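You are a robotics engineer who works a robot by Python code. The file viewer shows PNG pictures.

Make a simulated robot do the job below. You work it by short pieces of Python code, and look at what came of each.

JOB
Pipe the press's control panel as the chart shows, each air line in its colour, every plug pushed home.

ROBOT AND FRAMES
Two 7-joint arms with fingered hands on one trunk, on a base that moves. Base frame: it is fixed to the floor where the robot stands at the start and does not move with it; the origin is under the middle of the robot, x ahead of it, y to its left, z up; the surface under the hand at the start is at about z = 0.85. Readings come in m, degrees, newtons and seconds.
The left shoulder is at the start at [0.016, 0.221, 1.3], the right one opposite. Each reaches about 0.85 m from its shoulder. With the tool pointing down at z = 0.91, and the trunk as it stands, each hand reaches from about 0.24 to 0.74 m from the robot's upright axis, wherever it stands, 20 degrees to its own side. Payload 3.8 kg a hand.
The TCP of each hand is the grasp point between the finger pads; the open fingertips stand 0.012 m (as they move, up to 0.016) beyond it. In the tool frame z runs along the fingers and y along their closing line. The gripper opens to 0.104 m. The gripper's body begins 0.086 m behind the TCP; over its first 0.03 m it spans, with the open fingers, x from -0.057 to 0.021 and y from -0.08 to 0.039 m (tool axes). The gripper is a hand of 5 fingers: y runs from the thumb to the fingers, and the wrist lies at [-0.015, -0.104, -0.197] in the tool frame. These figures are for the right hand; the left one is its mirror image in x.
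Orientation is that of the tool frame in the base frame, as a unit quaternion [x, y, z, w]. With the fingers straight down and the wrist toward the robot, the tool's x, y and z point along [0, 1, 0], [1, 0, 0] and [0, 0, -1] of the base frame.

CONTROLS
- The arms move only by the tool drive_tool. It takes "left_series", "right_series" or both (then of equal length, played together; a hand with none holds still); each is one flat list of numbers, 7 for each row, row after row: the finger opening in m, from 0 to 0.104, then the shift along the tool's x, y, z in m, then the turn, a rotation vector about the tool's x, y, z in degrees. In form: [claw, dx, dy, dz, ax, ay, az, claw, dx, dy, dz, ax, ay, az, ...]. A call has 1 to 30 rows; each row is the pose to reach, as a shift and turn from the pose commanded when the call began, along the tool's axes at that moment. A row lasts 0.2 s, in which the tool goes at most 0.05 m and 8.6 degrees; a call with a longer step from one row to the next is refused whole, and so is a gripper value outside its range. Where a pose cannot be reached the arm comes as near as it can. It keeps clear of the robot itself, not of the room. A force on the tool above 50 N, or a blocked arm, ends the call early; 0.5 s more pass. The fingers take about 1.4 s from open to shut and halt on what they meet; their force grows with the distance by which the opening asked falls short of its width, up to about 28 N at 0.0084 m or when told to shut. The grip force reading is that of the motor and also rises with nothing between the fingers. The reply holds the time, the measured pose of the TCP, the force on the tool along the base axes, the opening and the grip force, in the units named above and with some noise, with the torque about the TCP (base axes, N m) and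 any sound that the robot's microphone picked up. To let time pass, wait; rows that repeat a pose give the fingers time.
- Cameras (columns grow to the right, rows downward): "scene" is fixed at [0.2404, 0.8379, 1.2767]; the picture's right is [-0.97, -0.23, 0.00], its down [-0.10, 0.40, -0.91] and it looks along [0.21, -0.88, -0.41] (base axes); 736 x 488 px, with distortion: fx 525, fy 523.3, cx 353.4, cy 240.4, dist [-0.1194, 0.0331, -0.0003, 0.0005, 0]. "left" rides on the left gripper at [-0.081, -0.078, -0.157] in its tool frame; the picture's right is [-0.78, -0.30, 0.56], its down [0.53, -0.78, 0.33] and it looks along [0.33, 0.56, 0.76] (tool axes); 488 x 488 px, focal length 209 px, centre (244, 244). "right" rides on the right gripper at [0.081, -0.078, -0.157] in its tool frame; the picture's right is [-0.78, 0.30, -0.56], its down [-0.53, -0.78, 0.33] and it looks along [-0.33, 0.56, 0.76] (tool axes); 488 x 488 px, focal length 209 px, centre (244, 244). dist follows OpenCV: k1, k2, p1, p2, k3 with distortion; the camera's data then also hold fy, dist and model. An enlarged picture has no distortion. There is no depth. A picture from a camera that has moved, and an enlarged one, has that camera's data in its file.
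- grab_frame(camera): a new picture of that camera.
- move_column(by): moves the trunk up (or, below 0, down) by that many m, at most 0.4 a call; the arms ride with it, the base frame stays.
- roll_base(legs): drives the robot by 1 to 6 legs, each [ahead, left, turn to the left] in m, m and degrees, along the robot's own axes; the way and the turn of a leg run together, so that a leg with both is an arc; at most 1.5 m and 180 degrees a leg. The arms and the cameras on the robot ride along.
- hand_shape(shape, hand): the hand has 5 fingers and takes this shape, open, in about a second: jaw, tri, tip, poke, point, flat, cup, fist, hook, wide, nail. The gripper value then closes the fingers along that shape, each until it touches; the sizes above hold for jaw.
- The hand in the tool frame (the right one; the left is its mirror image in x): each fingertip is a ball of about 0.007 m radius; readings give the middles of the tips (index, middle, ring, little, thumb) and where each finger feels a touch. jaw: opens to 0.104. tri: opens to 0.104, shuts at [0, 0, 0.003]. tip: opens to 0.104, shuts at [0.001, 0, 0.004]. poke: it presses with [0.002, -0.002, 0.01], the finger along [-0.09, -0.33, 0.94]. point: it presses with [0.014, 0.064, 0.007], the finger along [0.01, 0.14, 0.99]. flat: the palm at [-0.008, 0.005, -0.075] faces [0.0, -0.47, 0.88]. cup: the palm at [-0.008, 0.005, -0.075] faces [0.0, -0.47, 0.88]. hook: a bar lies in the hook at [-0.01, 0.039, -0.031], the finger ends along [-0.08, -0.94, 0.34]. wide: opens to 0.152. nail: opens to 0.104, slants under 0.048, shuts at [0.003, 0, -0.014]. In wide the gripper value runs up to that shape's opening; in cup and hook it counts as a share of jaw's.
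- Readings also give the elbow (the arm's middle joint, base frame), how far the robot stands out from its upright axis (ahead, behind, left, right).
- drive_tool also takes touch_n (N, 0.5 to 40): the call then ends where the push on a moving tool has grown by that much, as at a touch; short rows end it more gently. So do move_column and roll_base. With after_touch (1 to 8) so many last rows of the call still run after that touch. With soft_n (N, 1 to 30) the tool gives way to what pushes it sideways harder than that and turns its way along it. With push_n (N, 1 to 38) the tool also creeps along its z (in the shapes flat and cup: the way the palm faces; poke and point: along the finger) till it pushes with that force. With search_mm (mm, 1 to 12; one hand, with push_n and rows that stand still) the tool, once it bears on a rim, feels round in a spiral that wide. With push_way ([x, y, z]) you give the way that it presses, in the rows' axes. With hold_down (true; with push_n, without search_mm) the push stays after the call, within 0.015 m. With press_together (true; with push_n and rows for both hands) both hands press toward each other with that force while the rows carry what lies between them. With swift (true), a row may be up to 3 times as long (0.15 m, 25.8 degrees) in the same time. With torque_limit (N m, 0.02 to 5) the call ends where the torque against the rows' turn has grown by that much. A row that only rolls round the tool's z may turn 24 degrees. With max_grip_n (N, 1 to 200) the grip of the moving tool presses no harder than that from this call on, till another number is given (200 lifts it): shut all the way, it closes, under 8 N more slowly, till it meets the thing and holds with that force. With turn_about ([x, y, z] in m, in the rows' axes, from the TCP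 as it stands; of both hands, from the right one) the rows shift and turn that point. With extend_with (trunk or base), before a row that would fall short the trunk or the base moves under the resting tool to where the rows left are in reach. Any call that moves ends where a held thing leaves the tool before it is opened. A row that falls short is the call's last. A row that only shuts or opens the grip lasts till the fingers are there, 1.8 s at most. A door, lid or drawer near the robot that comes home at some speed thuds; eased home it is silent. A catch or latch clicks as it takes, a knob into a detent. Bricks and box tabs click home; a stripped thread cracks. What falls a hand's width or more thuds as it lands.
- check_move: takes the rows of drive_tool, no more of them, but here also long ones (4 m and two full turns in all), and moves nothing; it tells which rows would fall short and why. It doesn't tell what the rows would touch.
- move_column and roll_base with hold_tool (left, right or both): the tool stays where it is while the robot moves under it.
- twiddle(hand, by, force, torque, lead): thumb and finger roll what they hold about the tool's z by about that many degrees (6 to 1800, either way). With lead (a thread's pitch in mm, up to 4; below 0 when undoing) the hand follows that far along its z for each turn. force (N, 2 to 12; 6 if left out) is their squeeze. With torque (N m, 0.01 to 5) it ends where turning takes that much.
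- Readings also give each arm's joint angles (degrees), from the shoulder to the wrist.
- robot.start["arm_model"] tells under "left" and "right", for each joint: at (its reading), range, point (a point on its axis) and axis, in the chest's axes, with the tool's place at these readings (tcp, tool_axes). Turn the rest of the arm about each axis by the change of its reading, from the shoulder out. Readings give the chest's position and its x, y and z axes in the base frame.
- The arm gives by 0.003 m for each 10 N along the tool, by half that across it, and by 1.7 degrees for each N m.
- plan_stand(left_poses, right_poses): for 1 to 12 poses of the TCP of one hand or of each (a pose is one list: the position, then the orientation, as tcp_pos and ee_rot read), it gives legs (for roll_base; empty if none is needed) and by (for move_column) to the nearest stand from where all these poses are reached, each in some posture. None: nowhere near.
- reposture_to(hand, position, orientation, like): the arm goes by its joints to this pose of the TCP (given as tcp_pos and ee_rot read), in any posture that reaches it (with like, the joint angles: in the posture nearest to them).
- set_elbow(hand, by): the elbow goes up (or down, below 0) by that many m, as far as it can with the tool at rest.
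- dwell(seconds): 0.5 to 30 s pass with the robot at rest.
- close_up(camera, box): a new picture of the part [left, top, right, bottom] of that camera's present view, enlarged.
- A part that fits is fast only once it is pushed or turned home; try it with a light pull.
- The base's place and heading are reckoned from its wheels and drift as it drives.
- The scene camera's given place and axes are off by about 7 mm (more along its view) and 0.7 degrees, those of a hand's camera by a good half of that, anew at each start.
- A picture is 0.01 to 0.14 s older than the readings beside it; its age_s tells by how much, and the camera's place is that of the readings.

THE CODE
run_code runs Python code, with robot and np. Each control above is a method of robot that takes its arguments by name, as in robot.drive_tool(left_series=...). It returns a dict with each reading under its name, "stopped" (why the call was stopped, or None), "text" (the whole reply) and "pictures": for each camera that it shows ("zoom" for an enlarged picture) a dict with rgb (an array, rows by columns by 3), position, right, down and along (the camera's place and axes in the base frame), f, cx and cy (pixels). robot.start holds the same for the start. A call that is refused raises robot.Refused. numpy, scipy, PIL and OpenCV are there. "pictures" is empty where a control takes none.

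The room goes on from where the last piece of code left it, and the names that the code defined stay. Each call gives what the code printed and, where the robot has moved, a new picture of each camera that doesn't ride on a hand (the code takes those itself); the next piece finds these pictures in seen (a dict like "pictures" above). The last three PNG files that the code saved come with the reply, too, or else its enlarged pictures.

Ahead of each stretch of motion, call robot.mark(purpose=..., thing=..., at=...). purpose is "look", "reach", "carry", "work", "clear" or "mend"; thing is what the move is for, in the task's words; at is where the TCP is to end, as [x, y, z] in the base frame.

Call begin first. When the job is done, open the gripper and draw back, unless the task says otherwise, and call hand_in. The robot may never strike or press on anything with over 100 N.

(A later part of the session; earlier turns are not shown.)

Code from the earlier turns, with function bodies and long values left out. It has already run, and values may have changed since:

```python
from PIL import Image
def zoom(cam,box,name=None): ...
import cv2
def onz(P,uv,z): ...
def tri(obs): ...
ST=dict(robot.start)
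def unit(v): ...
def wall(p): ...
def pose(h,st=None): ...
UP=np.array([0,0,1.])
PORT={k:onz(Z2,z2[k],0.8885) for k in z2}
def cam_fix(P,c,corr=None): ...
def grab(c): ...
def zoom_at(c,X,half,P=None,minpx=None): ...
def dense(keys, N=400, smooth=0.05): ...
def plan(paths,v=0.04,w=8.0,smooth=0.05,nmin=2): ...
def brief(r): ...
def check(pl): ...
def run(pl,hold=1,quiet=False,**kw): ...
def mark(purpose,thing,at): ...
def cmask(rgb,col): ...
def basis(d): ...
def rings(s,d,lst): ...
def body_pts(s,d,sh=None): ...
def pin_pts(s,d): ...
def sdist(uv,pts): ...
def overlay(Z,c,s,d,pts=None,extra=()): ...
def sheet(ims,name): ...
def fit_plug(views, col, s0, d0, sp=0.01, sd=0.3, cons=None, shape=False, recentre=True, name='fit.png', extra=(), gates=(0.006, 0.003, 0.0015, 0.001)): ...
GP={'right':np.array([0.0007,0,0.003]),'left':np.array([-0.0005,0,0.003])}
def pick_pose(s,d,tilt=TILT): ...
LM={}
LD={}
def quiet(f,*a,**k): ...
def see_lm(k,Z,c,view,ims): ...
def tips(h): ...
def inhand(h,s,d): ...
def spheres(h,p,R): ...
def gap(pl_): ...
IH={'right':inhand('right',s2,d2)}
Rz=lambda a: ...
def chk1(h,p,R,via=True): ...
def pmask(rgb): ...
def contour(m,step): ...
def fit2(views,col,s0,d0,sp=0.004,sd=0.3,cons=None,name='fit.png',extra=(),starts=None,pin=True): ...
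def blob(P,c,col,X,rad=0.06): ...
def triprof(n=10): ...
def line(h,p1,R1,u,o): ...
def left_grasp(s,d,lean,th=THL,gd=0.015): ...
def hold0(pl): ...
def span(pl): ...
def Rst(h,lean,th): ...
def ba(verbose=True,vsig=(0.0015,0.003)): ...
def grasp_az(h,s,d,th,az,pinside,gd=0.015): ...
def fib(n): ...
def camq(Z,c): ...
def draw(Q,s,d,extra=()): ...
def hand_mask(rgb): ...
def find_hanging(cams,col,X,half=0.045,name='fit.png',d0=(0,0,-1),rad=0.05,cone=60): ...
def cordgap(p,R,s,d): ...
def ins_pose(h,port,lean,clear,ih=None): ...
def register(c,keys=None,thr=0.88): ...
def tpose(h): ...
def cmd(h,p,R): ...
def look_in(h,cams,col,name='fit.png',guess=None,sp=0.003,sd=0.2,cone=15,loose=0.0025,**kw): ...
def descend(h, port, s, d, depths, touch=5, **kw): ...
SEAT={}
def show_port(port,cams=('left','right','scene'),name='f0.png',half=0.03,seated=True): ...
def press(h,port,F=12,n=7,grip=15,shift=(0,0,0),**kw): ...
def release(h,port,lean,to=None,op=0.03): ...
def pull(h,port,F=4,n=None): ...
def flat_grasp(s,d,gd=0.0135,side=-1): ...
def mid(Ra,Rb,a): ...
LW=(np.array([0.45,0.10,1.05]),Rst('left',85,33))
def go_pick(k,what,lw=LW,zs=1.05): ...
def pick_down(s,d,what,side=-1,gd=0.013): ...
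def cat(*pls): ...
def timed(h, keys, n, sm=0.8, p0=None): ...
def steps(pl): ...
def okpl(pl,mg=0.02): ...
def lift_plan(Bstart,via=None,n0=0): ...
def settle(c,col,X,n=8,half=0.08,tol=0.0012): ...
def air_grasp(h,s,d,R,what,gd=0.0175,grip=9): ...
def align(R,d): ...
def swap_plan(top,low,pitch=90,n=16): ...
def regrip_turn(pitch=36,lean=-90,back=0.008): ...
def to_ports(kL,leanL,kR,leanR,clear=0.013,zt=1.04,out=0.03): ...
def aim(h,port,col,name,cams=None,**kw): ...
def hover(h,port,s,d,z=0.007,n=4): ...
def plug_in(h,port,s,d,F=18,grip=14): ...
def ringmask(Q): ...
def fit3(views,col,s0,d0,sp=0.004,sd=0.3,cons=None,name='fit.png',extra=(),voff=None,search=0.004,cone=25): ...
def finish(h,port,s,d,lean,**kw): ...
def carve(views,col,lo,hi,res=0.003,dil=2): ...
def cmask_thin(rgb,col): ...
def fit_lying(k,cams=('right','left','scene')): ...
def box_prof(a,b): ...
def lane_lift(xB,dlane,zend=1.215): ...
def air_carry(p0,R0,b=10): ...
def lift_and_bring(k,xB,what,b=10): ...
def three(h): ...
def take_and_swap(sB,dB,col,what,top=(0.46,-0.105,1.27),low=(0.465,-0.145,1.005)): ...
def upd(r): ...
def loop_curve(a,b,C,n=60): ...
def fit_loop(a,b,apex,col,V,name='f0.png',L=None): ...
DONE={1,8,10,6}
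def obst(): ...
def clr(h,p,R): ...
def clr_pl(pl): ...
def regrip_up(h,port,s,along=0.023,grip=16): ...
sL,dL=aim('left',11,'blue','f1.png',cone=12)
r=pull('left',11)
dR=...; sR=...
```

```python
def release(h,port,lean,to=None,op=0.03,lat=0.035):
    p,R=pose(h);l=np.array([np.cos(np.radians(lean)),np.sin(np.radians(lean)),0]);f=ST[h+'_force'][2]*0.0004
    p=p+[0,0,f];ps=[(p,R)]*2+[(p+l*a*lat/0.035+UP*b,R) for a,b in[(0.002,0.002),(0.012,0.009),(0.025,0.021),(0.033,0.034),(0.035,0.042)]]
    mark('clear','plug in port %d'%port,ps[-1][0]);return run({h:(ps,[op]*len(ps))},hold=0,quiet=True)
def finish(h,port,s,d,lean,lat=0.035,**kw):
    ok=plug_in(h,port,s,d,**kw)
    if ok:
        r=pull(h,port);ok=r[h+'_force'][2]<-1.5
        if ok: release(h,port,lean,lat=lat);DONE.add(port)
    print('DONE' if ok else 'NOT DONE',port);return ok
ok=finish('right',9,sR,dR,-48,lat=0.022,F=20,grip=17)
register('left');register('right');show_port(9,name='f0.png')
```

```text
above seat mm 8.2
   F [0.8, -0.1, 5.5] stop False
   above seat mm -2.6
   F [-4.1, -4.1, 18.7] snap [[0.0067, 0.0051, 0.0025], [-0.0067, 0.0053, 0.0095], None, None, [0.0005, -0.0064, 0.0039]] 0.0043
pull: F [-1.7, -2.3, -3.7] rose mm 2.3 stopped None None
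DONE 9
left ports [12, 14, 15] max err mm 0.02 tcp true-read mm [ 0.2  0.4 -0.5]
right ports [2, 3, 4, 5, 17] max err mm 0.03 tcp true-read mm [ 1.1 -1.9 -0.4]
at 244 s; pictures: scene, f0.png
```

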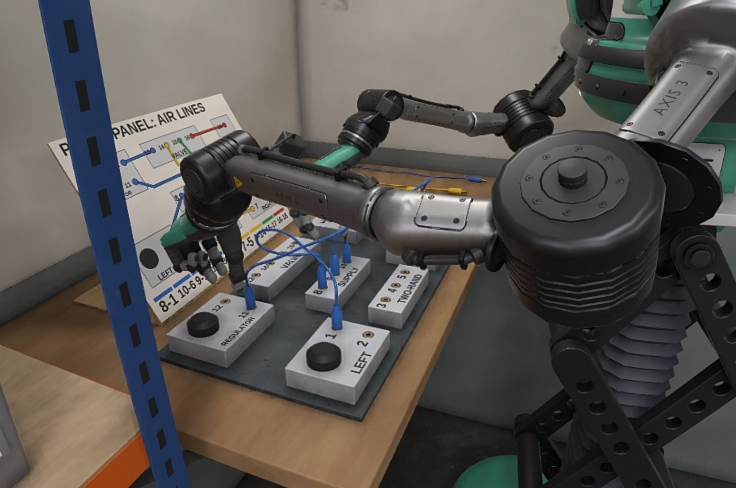

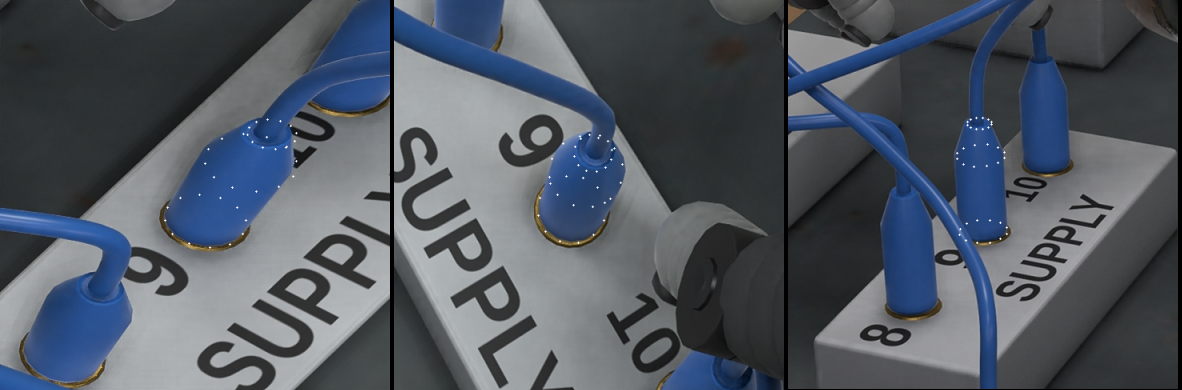

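```python
Ps={c:grab(c) for c in ['left','right']}
Z=zoom('scene',[190,150,490,350])
sheet([cv2.resize(np.ascontiguousarray(P['rgb']),None,fx=1.5,fy=1.5,interpolation=cv2.INTER_CUBIC) for P in Ps.values()],'f0.png');Image.fromarray(Z['rgb']).save('f1.png')
print({k:(np.round(LM[k],3).tolist(),np.round(LD.get(k,0),2).tolist()) for k in LM});print(pose('right'),pose('left'),LW)
```

```text
{'B1n': ([0.31, -0.163, 0.856], [-0.99, 0.1, 0.0]), 'B1f': ([0.69, -0.213, 0.856], [0.99, -0.13, 0.0]), 'B2f': ([0.609, -0.243, 0.856], [0.99, -0.15, 0.0]), 'Rn': ([0.302, -0.229, 0.856], [-0.98, 0.19, 0.0]), 'Rf': ([0.677, -0.304, 0.856], [0.98, -0.2, -0.0]), 'Y1n': ([0.243, -0.28, 0.854], [-0.98, 0.17, 0.0]), 'Y1f': ([0.626, -0.342, 0.856], [0.99, -0.17, -0.0]), 'Y2n': ([0.369, -0.369, 0.856], [-1.0, 0.08, -0.0]), 'Y2f': ([0.751, -0.402, 0.856], [1.0, -0.08, -0.0]), 'Y3n': ([0.263, -0.381, 0.854], [-0.99, 0.15, 0.0]), 'Y3f': ([0.647, -0.443, 0.856], [0.98, -0.18, -0.01]), 'B3n': ([0.355, -0.43, 0.856], [-0.99, 0.14, 0.01]), 'B3f': ([0.736, -0.481, 0.856], [0.99, -0.11, -0.0]), 'B4n': ([0.219, -0.48, 0.854], [-0.99, 0.17, 0.0]), 'Gl': ([0.732, -0.187, 0.854], [0.23, 0.97, 0.0]), 'B2n': ([0.231, -0.179, 0.856], [-0.99, 0.17, 0.0]), 'B4f': ([0.602, -0.542, 0.856], [0.99, -0.17, -0.0]), 'Gr': ([0.643, -0.561, 0.854], [-0.12, -0.99, 0.0])}
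(array([0.4545, 0.1226, 0.95  ]), array([[-0.4416,  0.8862, -0.1404],
       [ 0.8212,  0.4622,  0.3346],
       [ 0.3614,  0.0325, -0.9318]])) (array([0.5444, 0.2926, 0.9492]), array([[ 0.4731,  0.8782, -0.0703],
       [ 0.8556, -0.477 , -0.201 ],
       [-0.2101,  0.0349, -0.9771]])) (array([0.45, 0.1 , 1.05]), array([[ 0.0731,  0.9962, -0.0475],
       [ 0.8355, -0.0872, -0.5426],
       [-0.5446,  0.    , -0.8387]]))
at 244 s; pictures: f0.png, f1.png
```

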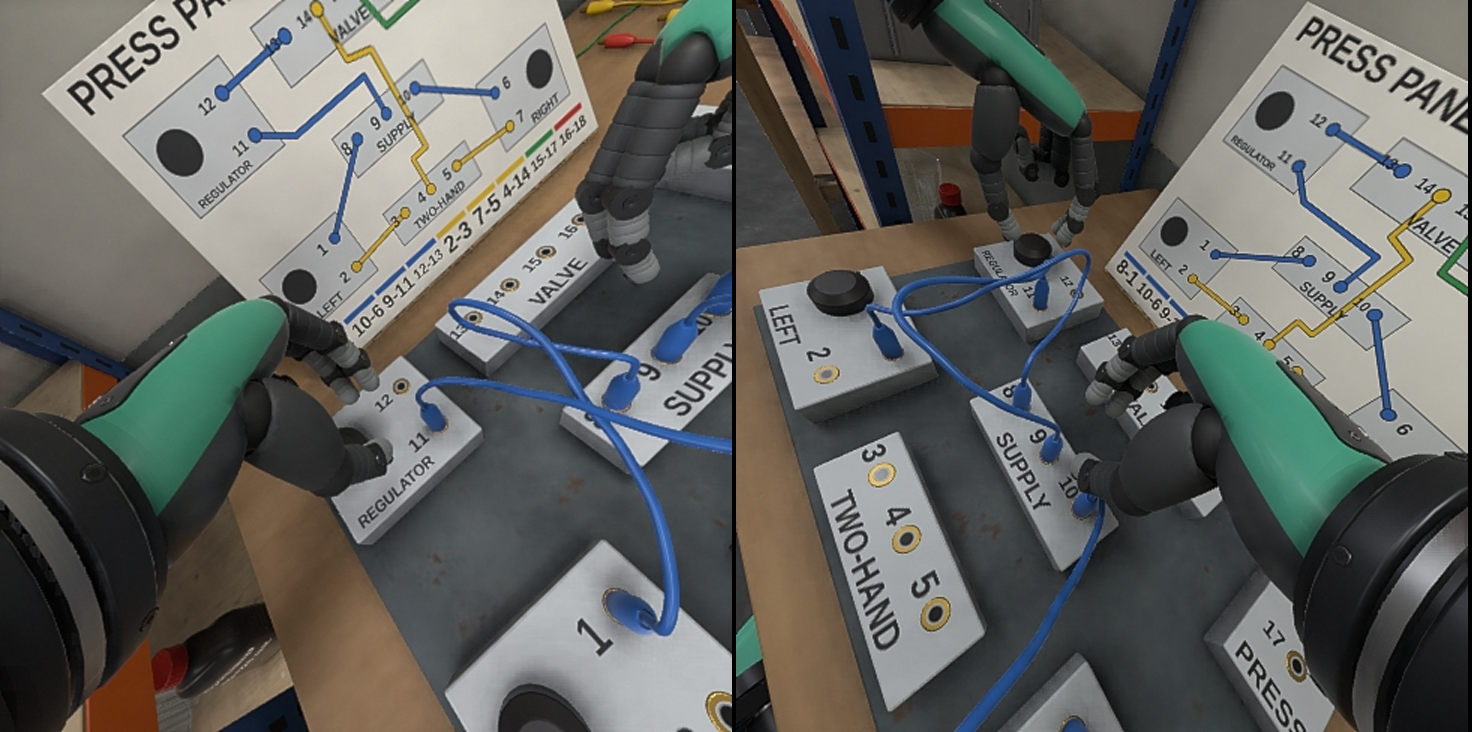

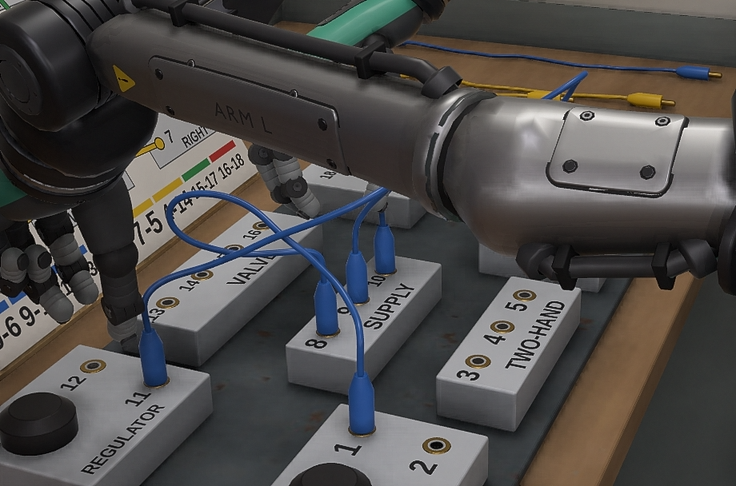

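```python
V=[camq(zoom_at('scene',[0.47,0.2,0.95],0.11),'scene'),camq(zoom_at('right',[0.46,0.22,0.95],0.11),'right'),camq(grab('left'),'left')]
def pick3(obs): return tri(obs)
X=fit_loop(11,9,(0.43,0.2,1.0),'blue',V,L=0.31)
X=fit_loop(1,8,(0.52,0.225,0.985),'blue',V,L=0.31,name='f1.png')
pg,Rg=flat_grasp(LM['B4n'],LD['B4n']);S,r=spheres('right',pg,Rg);print(pg,[(round(float((s[1]+0.53+0.16*(s[0]-0.12))*0.987-q),3)) for s,q in zip(S,r)])
```

```text
(11, 9) len 0.310 cost 0.9 [[0.528, 0.256, 0.945], [0.476, 0.236, 0.964], [0.404, 0.221, 0.998], [0.413, 0.165, 0.975], [0.43, 0.143, 0.961]]
(1, 8) len 0.310 cost 22.7 [[0.441, 0.24, 0.977], [0.493, 0.236, 0.96], [0.528, 0.22, 0.981], [0.518, 0.208, 0.98], [0.456, 0.185, 0.937]]
[ 0.232  -0.4827  0.859 ] [0.113, 0.066, 0.035, 0.007, 0.024, 0.087, 0.075, 0.026, 0.12, 0.122, 0.052]
at 244 s; pictures: f0.png, f1.png
```

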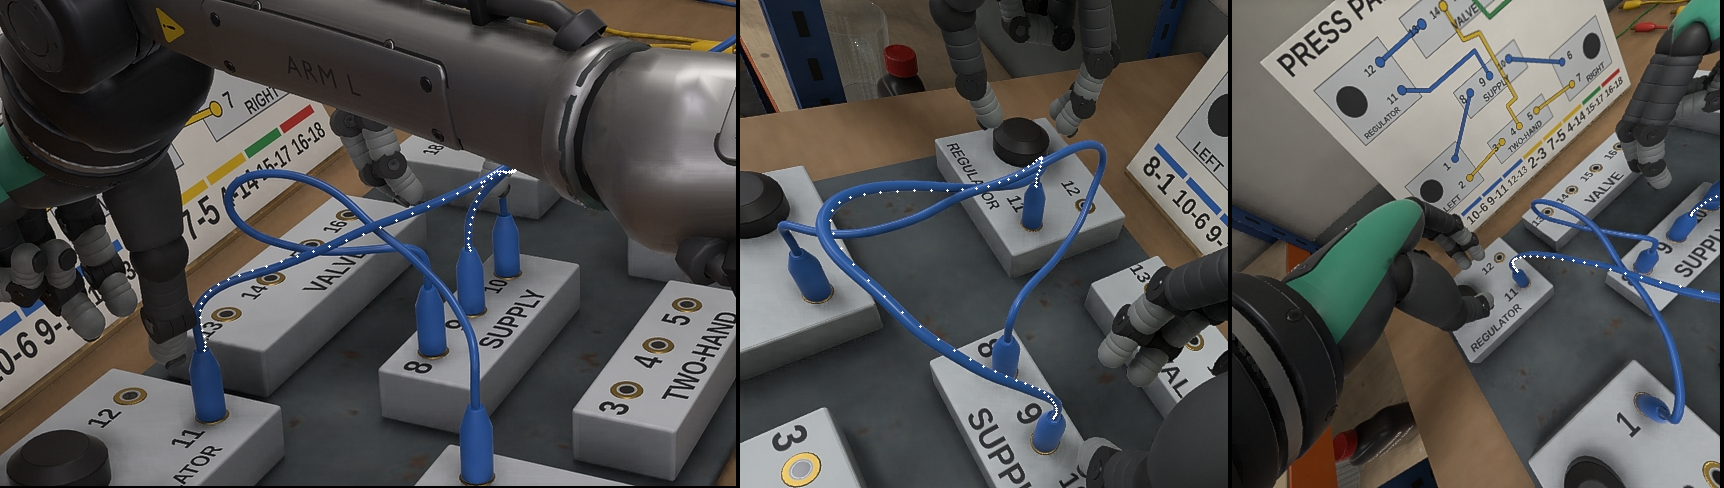

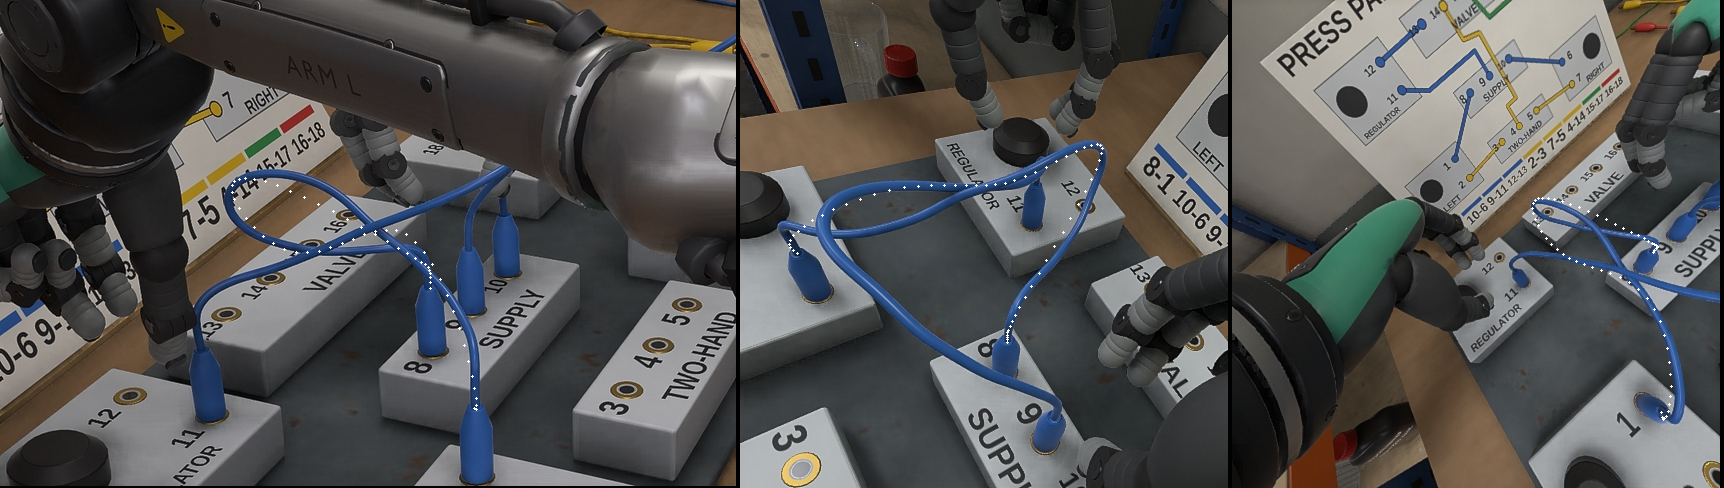

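```python
def go_pick(k,what,lw=LW,zs=1.05,off=(0,0,0),go=True,lvia=None):
    pg,Rg=flat_grasp(LM[k],LD[k]);r0,l0=pose('right'),pose('left');pre=pg+[0,0,0.032]+off
    pl=plan({'right':[(0.2,np.r_[r0[0][:2]+[0.0,-0.03],max(r0[0][2],zs-0.02)],mid(r0[1],Rg,0.1),0.032),(0.78,np.r_[pre[:2]+[0.04,0.04],0.985],mid(r0[1],Rg,0.92),0.032),(1,pre,Rg,0.032)],
             'left':[(0.3,lvia if lvia is not None else np.r_[l0[0][:2],lw[0][2]],l0[1],0.036),(1,lw[0],lw[1],0.038)]},smooth=0.07)
    g=gap(pl);w=min(float(np.min([wall(s)-q for s,q in zip(*spheres('right',*a))])) for a in pl['right'][0]);print(g,'wall %.3f'%w,clr_pl(pl))
    if check(pl) and g[0]>0.02 and w>0.005 and go:
        mark('reach',what,pre);run(pl,hold=1);return True
LW2=(np.array([0.46,0.1,1.07]),LW[1])
go_pick('B4n','blue air line 12-13',lw=LW2,off=(0,0.015,0),go=False)
```

```text
(0.156, 0, 8, 8) wall 0.021 {'right': (0.018, 10, [0.434, 0.14, 0.951], 0), 'left': (0.029, 10, [0.53, 0.257, 0.942], 0)}
20 rows: every row is in reach
at 244 s; pictures: scene
```

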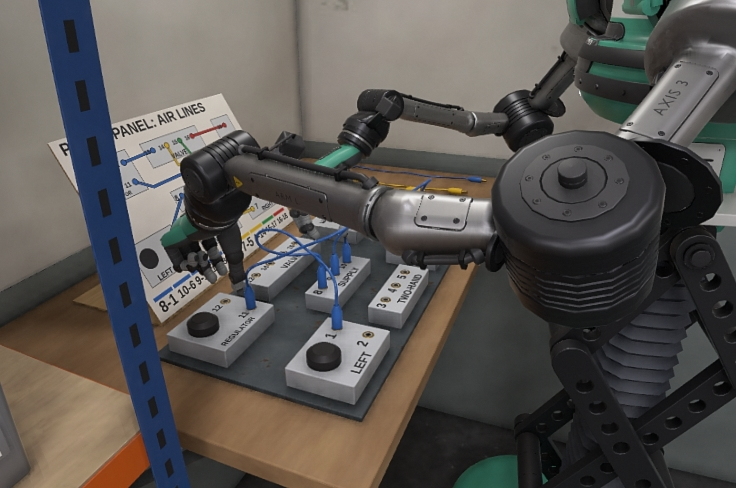

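```python
if go_pick('B4n','blue air line 12-13',lw=LW2,off=(0,0.015,0)):
    s,d=fit_lying('B4n')
    Ps={c:grab(c) for c in ['left','right']}
    sheet([cv2.resize(np.ascontiguousarray(P['rgb']),None,fx=1.5,fy=1.5,interpolation=cv2.INTER_CUBIC) for P in Ps.values()],'f0.png')
    Z=zoom('scene',[400,90,580,210]);Image.fromarray(Z['rgb']).save('f1.png')
```

```text
(0.156, 0, 8, 8) wall 0.021 {'right': (0.018, 10, [0.434, 0.14, 0.951], 0), 'left': (0.029, 10, [0.53, 0.257, 0.942], 0)}
20 rows: every row is in reach
t 248.7 stopped: None
  left [0.4602, 0.1007, 1.0701] F [0.1, -0.7, 0.8] T [-0.01, 0.02, 0.02] open 0.0372 0.1 q [41.1, 37.2, -48.1, 118.0, 42.4, -65.4, 66.4] elb [0.1872, 0.4879, 1.1252]
  right [0.2277, -0.4666, 0.892] F [0.2, 0.9, 0.2] T [-0.03, 0.0, -0.02] open 0.0309 0.1 q [-35.2, 38.6, 29.1, 113.8, 9.6, -92.8, 93.4] elb [-0.0914, -0.3062, 1.1077]
  extra {"left joints allow a turn about the tool's z of": [210.0, -120.0], "right joints allow a turn about the tool's z of": [80.0, -260.0]}
plug [ 0.221  -0.4773  0.8549] [-0.986  0.165 -0.002] [('rb', 73), ('rp', 21), ('sp', 0)] offs [-0.  0.  0.  0.]
at 249 s; pictures: scene, fit.png, f0.png, f1.png
```

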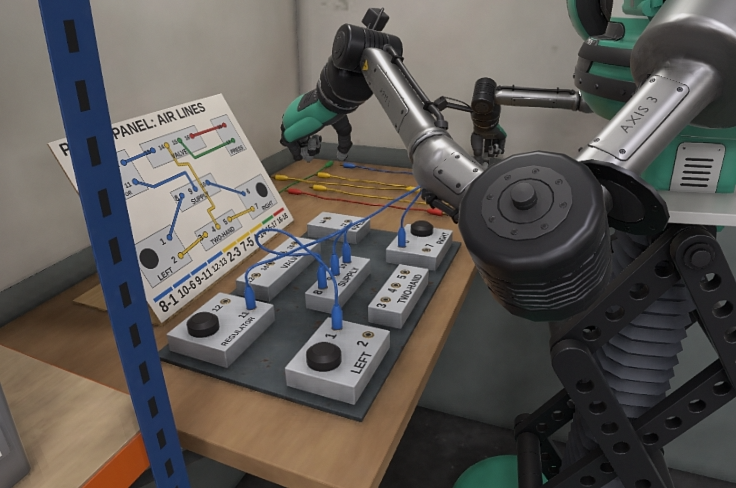

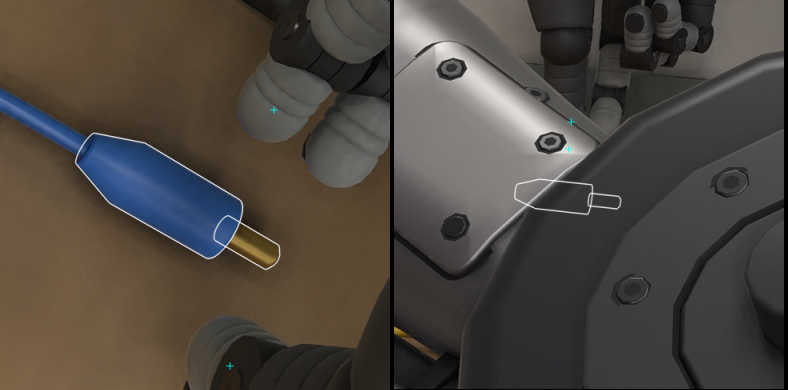

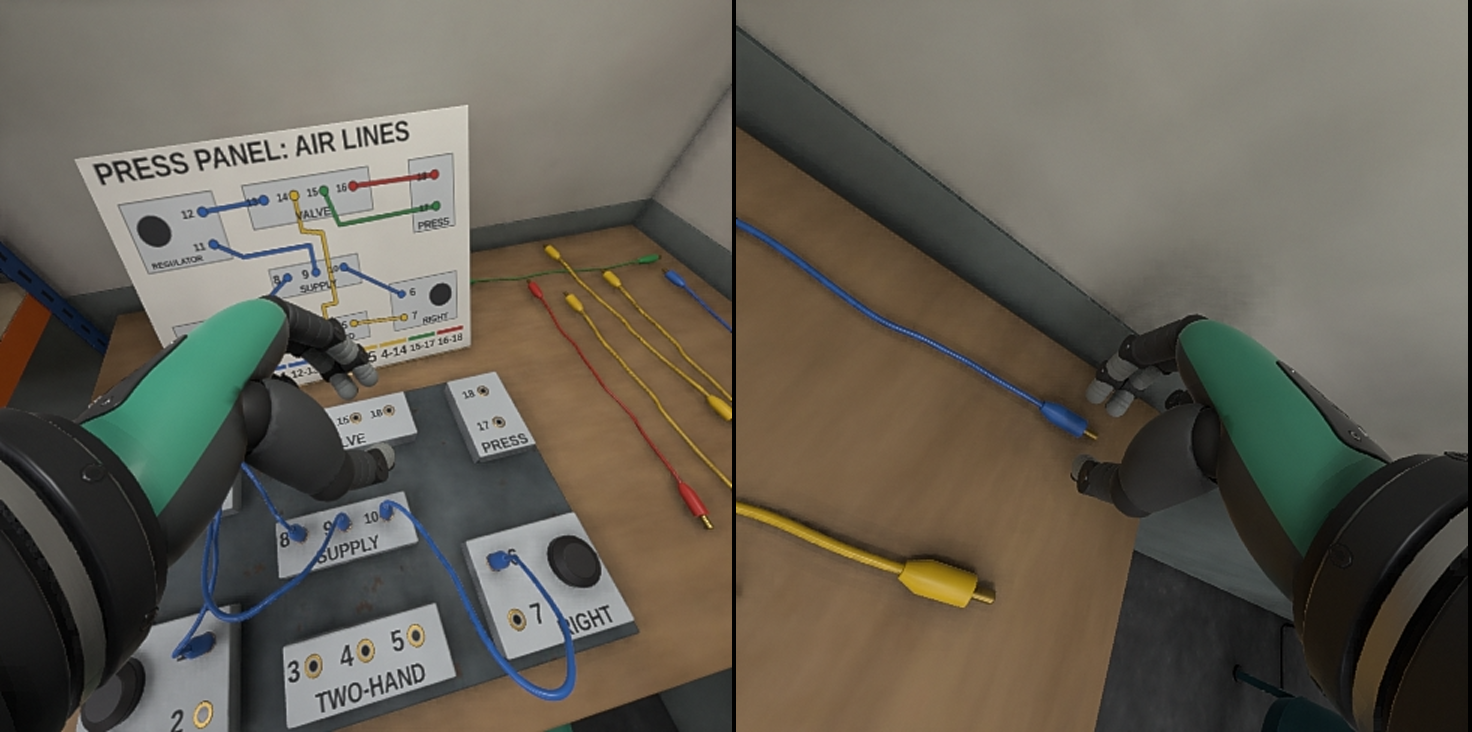

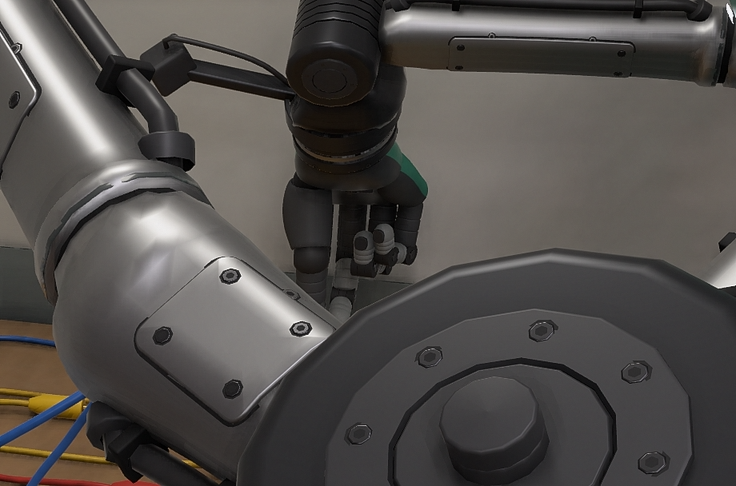

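```python
Q=cam_fix(Ps['right'],'right')
E=[onz(Q,uv,0.849) for uv in [(2,86.5),(120,166),(230,241)]];print(np.round(E,4),[round(wall(e),4) for e in E])
pg,Rg=flat_grasp(s,d,0.0145);print(pg,'tcp to wall model %.3f'%wall(pg))
print(ST['right_fingertips'])
```

```text
[[ 0.4656 -0.5727  0.849 ]
 [ 0.3662 -0.5561  0.849 ]
 [ 0.2306 -0.5324  0.849 ]] [np.float64(0.0124), np.float64(0.0131), np.float64(0.0151)]
[ 0.2353 -0.4797  0.8594] tcp to wall model 0.068
[[0.0088, 0.0228, 0.0042], [-0.0094, 0.0229, 0.0043], [-0.025, -0.0069, -0.0556], [-0.0361, -0.0077, -0.0623], [0.0005, -0.0238, 0.003]]
at 249 s; pictures: none, as the robot has not moved
```

```python
r=pick_down(s,d,'blue air line 12-13',gd=0.0145);print(three('right'))
s,d=look_in('right',['right'],'blue',cone=10)
pl=lane_lift(0.50,-LD['B4n'],1.225);print(okpl(pl));print(min(float(np.min([wall(a)-q for a,q in zip(*spheres('right',*x))])) for x in pl['right'][0]));print(np.array([x[0] for x in pl['right'][0]]).round(3))
```

```text
None [0.2392, -0.4794, 0.8631] [0.6, 0.5, 0.3]
t 252.3 stopped: None
  left [0.46, 0.1008, 1.0699] F [0.2, -0.3, -0.2] T [0.01, 0.01, 0.0] open 0.0372 0.0 q [40.9, 37.2, -48.2, 117.9, 42.2, -65.2, 66.4] elb [0.19, 0.4866, 1.1231]
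  right [0.2391, -0.4793, 0.8632] F [0.4, -0.8, 3.9] T [0.02, -0.07, 0.0] open 0.0053 3.7 q [-31.9, 39.5, 25.2, 106.3, 8.9, -87.3, 93.9] elb [-0.0761, -0.311, 1.1028]
  extra {'left_mean force': [-0.15, 0.08, -0.03], 'right_mean force': [-0.02, 0.5, 2.92], 'right_touch': [[0.007, 0.0049, 0.0049], [-0.0081, 0.004, 0.0052], None, None, [0.0014, -0.0138, 0.0086]], "right joints allow a turn about the tool's z of": [50.0, -70.0]}
True
plug [ 0.2242 -0.4746  0.8567] [-0.973  0.2   -0.111] [('rb', 41)] offs [ 0. -0.]
  in hand right [-0.0155 -0.0022  0.0063] [-0.994 -0.038  0.103] angle -84.1 touch along/radial [(np.float64(-22.8), np.float64(6.3)), (np.float64(-7.7), np.float64(6.0)), (np.float64(-16.1), np.float64(12.8))]
gap (0.435, 6, 8, 0) steps {'right': (np.float64(0.035), np.float64(0.0))}
19 rows: every row is in reach
True
0.008541399678864796
[[ 0.242 -0.48   0.879]
 [ 0.249 -0.481  0.903]
 [ 0.258 -0.483  0.934]
 [ 0.268 -0.484  0.966]
 [ 0.279 -0.486  0.998]
 [ 0.29  -0.488  1.032]
 [ 0.301 -0.49   1.065]
 [ 0.312 -0.492  1.098]
 [ 0.324 -0.494  1.13 ]
 [ 0.339 -0.496  1.155]
 [ 0.36  -0.5    1.166]
 [ 0.384 -0.504  1.17 ]
 [ 0.407 -0.508  1.173]
 [ 0.425 -0.511  1.178]
 [ 0.432 -0.513  1.188]
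 [ 0.433 -0.513  1.2  ]
 [ 0.433 -0.513  1.212]
 [ 0.433 -0.513  1.222]
 [ 0.433 -0.513  1.227]]
at 253 s; pictures: scene, fit.png
```

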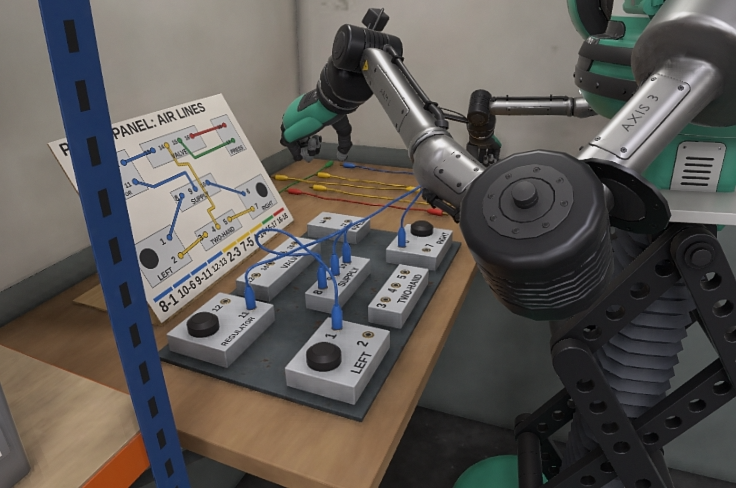

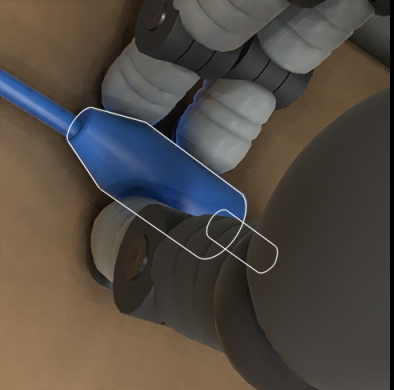

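```python
def lift_and_bring(k,xB,what,b=10,dy=0):
    pl=lane_lift(xB,-LD[k],1.225);ps,os=pl['right'];pl={'right':([(p+[0,dy*min(1,i/8),0],R) for i,(p,R) in enumerate(ps)],os)}
    if not okpl(pl): return False
    mark('carry',what,pl['right'][0][-1][0]);r=run(pl,hold=0,quiet=True);print(r['stopped'],r['right_tcp_pos'],r['right_joint angles'],r.get('right_touch'),r['right_opening'])
    if r['stopped'] or not three('right'): return False
    pl=air_carry(*pose('right'),b=b)
    print(clr_pl(pl))
    if not okpl(pl): return False
    mark('carry',what,pl['right'][0][-1][0]);r=run(pl,hold=1);return not r['stopped']
if lift_and_bring('B4n',0.50,'blue air line 12-13',dy=0.015):
    X=settle('left','blue',[0.463,-0.155,0.945]);sB,dB=find_hanging(['left','scene','right'],'blue',X,cone=30,rad=0.035)
```

```text
gap (0.424, 6, 8, 0) steps {'right': (np.float64(0.035), np.float64(0.0))}
19 rows: every row is in reach
None [0.4333, -0.5002, 1.2246] [-30.3, 113.9, 31.6, 78.3, 73.7, -97.7, 97.6] [[0.009, 0.0048, 0.0051], [-0.0085, 0.0033, 0.0046], None, None, [-0.0009, -0.0088, 0.0047]] 0.0049
{'right': (0.388, 10, [0.318, 0.035, 1.0], 13), 'left': (0.064, 0, [0.311, 0.067, 1.023], 14)}
gap (0.173, 14, 8, 10) steps {'right': (np.float64(0.031), np.float64(7.8)), 'left': (np.float64(0.032), np.float64(0.1))}
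15 rows: every row is in reach
t 260.3 stopped: None
  left [0.47, -0.0985, 0.9609] F [0.5, 0.1, -0.9] T [-0.03, 0.0, 0.02] open 0.0372 0.1 q [42.1, 2.9, -64.2, 83.6, 17.1, -55.8, 75.4] elb [0.2176, 0.3164, 1.0865]
  right [0.468, -0.2255, 1.2726] F [0.4, 0.2, -0.1] T [0.01, -0.04, 0.01] open 0.0049 7.9 q [-20.0, 108.2, 41.1, 110.0, 93.2, -69.6, 33.4] elb [0.0778, -0.3884, 1.3939]
  extra {'right_touch': [[0.0073, 0.0049, 0.0066], [-0.0085, 0.0047, 0.006], None, None, [-0.0014, -0.0095, 0.0065]], "left joints allow a turn about the tool's z of": [40.0, -50.0], "right joints allow a turn about the tool's z of": [110.0, -130.0]}
settle [[469.0, -196.0, 958.0], [470.0, -173.0, 954.0], [471.0, -166.0, 953.0], [471.0, -166.0, 953.0]]
plug [ 0.4741 -0.1707  0.9304] [ 0.018 -0.069 -0.997] [('lb', 27), ('lp', 4), ('sb', 45), ('sp', 12), ('rb', 18)] offs [ 0.  -0.   0.8  0.4 -1.2 -1.5]
at 263 s; pictures: scene, fit.png
```

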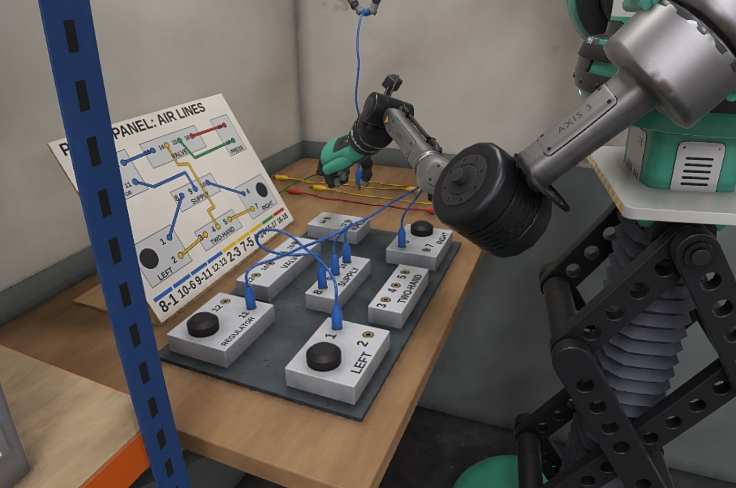

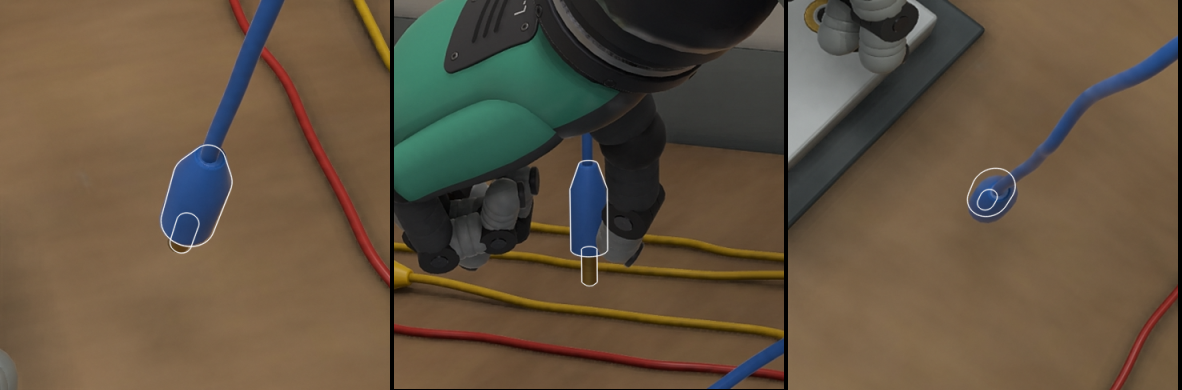

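```python
X=settle('left','blue',sB-dB*0.015,tol=0.001);sB2,dB2=find_hanging(['left','scene','right'],'blue',sB-dB*0.015,cone=20,rad=0.035)
print((sB2-sB)*1e3)
if np.linalg.norm(sB2-sB)<0.006:
    res=take_and_swap(sB2,dB2,'blue','blue air line 12-13')
```

```text
settle [[474.0, -170.0, 946.0], [474.0, -170.0, 946.0]]
plug [ 0.4742 -0.1708  0.9304] [ 0.019 -0.067 -0.998] [('lb', 28), ('lp', 5), ('sb', 46), ('sp', 14), ('rb', 18)] offs [ 0.  -0.   0.9  0.4 -1.4 -1.5]
[ 0.1586 -0.0852 -0.0132]
t 266.7 stopped: None
  left [0.476, -0.169, 0.9516] F [0.5, -0.2, -0.7] T [-0.02, -0.04, -0.04] open 0.0065 4.9 q [50.1, -6.5, -74.3, 67.4, 17.6, -45.3, 86.7] elb [0.2353, 0.2662, 1.1153]
  right [0.4666, -0.2249, 1.2721] F [0.8, 1.0, -0.4] T [0.01, -0.02, -0.02] open 0.0056 7.3 q [-20.0, 108.1, 41.1, 110.0, 93.1, -69.6, 33.5] elb [0.0778, -0.3875, 1.3979]
  extra {'left_mean force': [-0.18, 0.08, -0.2], 'left_touch': [None, [0.0069, 0.0065, 0.0044], None, None, [0.0027, -0.0063, 0.0017]], 'right_mean force': [-0.05, 0.0, 0.03], 'right_touch': [[0.0077, 0.0056, 0.0057], [-0.0082, 0.0037, 0.004], None, None, [-0.0003, -0.0094, 0.005]], "left joints allow a turn about the tool's z of": [80.0, -30.0]}
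left grip poor
at 267 s; pictures: scene, fit.png
```

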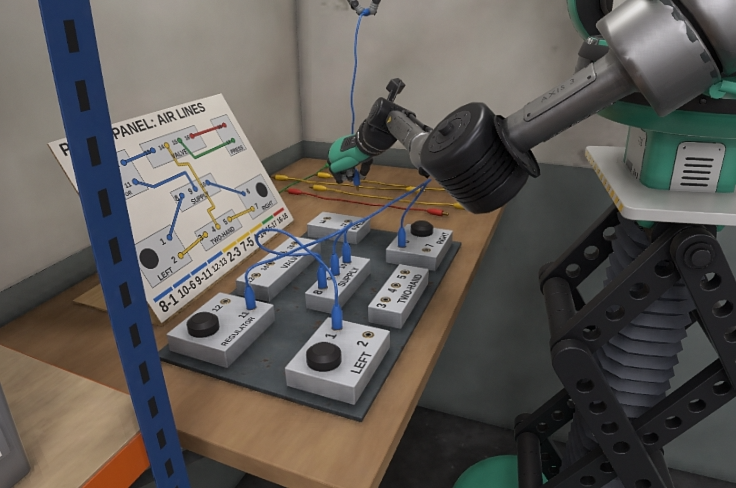

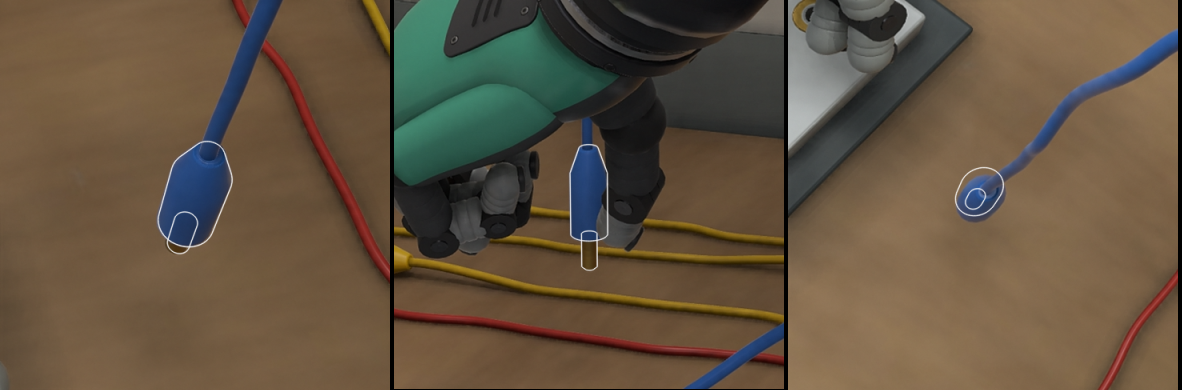

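```python
s,d=look_in('left',['left','scene','right'],'blue',cone=20,name='f0.png')
r=robot.grab_frame(camera='left');print({k:v for k,v in r.items() if k.startswith('left')})
```

```text
plug [ 0.4744 -0.1681  0.932 ] [-0.167 -0.167 -0.972] [('lb', 16), ('sb', 47), ('sp', 16), ('rb', 11)] offs [-0.  -0.  -0.9  2.1 -0.3  1.4]
  in hand left [ 0.0124 -0.0019  0.0152] [ 0.439 -0.167  0.883] angle 26.5 touch along/radial [(np.float64(-13.3), np.float64(6.3)), (np.float64(-15.4), np.float64(7.5))]
{}
at 271 s; pictures: f0.png
```

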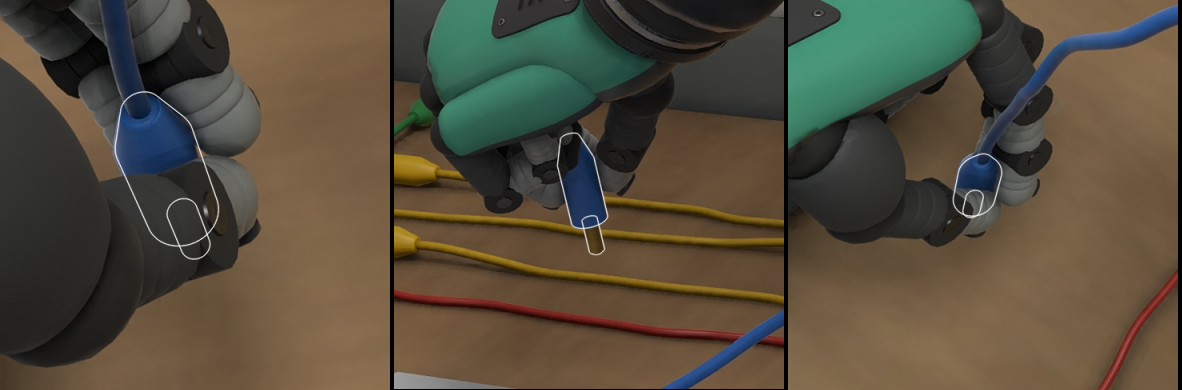

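```python
p,R=pose('left');q=p+np.array([0.001,0.004,0])
mark('mend','blue air line 12-13, hanging plug (centre the grip)',q)
r=run({'left':([(p,R),(p+(q-p)*0.5,R),(q,R)],[0.027]*3)},hold=0)
c=q+R@GP['left'];X=settle('left','blue',c,half=0.05,tol=0.0008)
sB,dB=find_hanging(['left','scene','right'],'blue',c,cone=25,rad=0.035,name='f1.png');inhand('left',sB-dB*0.0175,dB);print(GP)
```

```text
t 272.9 stopped: None
  left [0.4775, -0.1645, 0.9502] F [-0.5, -0.4, 0.8] T [0.01, 0.01, 0.01] open 0.0266 0.1 q [53.6, -4.8, -78.9, 68.3, 19.9, -44.2, 91.1] elb [0.2476, 0.2762, 1.1278]
  right [0.4666, -0.2247, 1.2718] F [-0.4, 0.4, -0.2] T [-0.02, -0.01, 0.03] open 0.0065 5.5 q [-20.0, 108.1, 41.1, 110.0, 93.1, -69.7, 33.5] elb [0.0778, -0.3875, 1.3979]
  extra {'right_touch': [[0.0066, 0.0038, 0.0065], [-0.008, 0.0033, 0.0055], None, None, [-0.0008, -0.0081, 0.0051]], "left joints allow a turn about the tool's z of": [80.0, -40.0]}
settle [[474.0, -166.0, 945.0], None, None, None, None, None, None, None]
plug [ 0.4756 -0.1483  0.9402] [-0.118 -0.513 -0.85 ] [('lb', 0), ('sb', 0), ('sp', 9), ('rb', 21), ('rp', 2)] offs [ 0.  -0.  -3.6 -0.8 -0.9  3.3]
in hand left [ 0.0171 -0.0018 -0.019 ] [ 0.095 -0.087  0.992] angle 5.5
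{'right': array([-0.0005,  0.    ,  0.0045]), 'left': array([0.0005, 0.    , 0.0045])}
at 274 s; pictures: scene, f1.png
```

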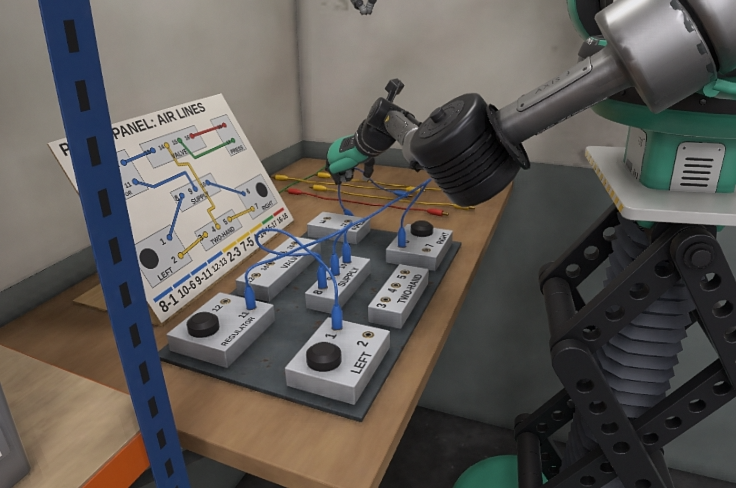

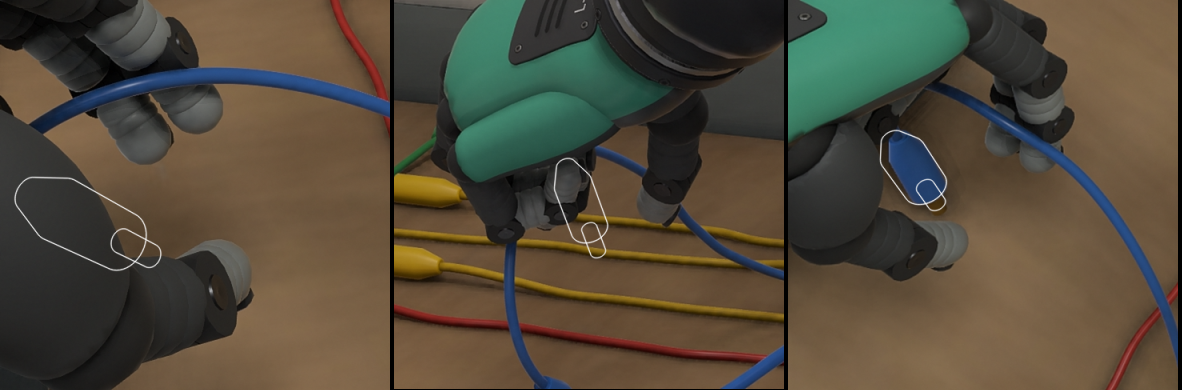

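```python
Ps={c:grab(c) for c in ['left','right']}
sheet([cv2.resize(np.ascontiguousarray(P['rgb']),None,fx=1.5,fy=1.5,interpolation=cv2.INTER_CUBIC) for P in Ps.values()],'f0.png')
Z=zoom('scene',[290,130,470,250]);Image.fromarray(Z['rgb']).save('f1.png')
Z2=zoom_at('right',[0.45,-0.18,0.88],0.14);Image.fromarray(Z2['rgb']).resize((732,732)).save('f2.png')
```

```text
at 274 s; pictures: f0.png, f1.png, f2.png
```

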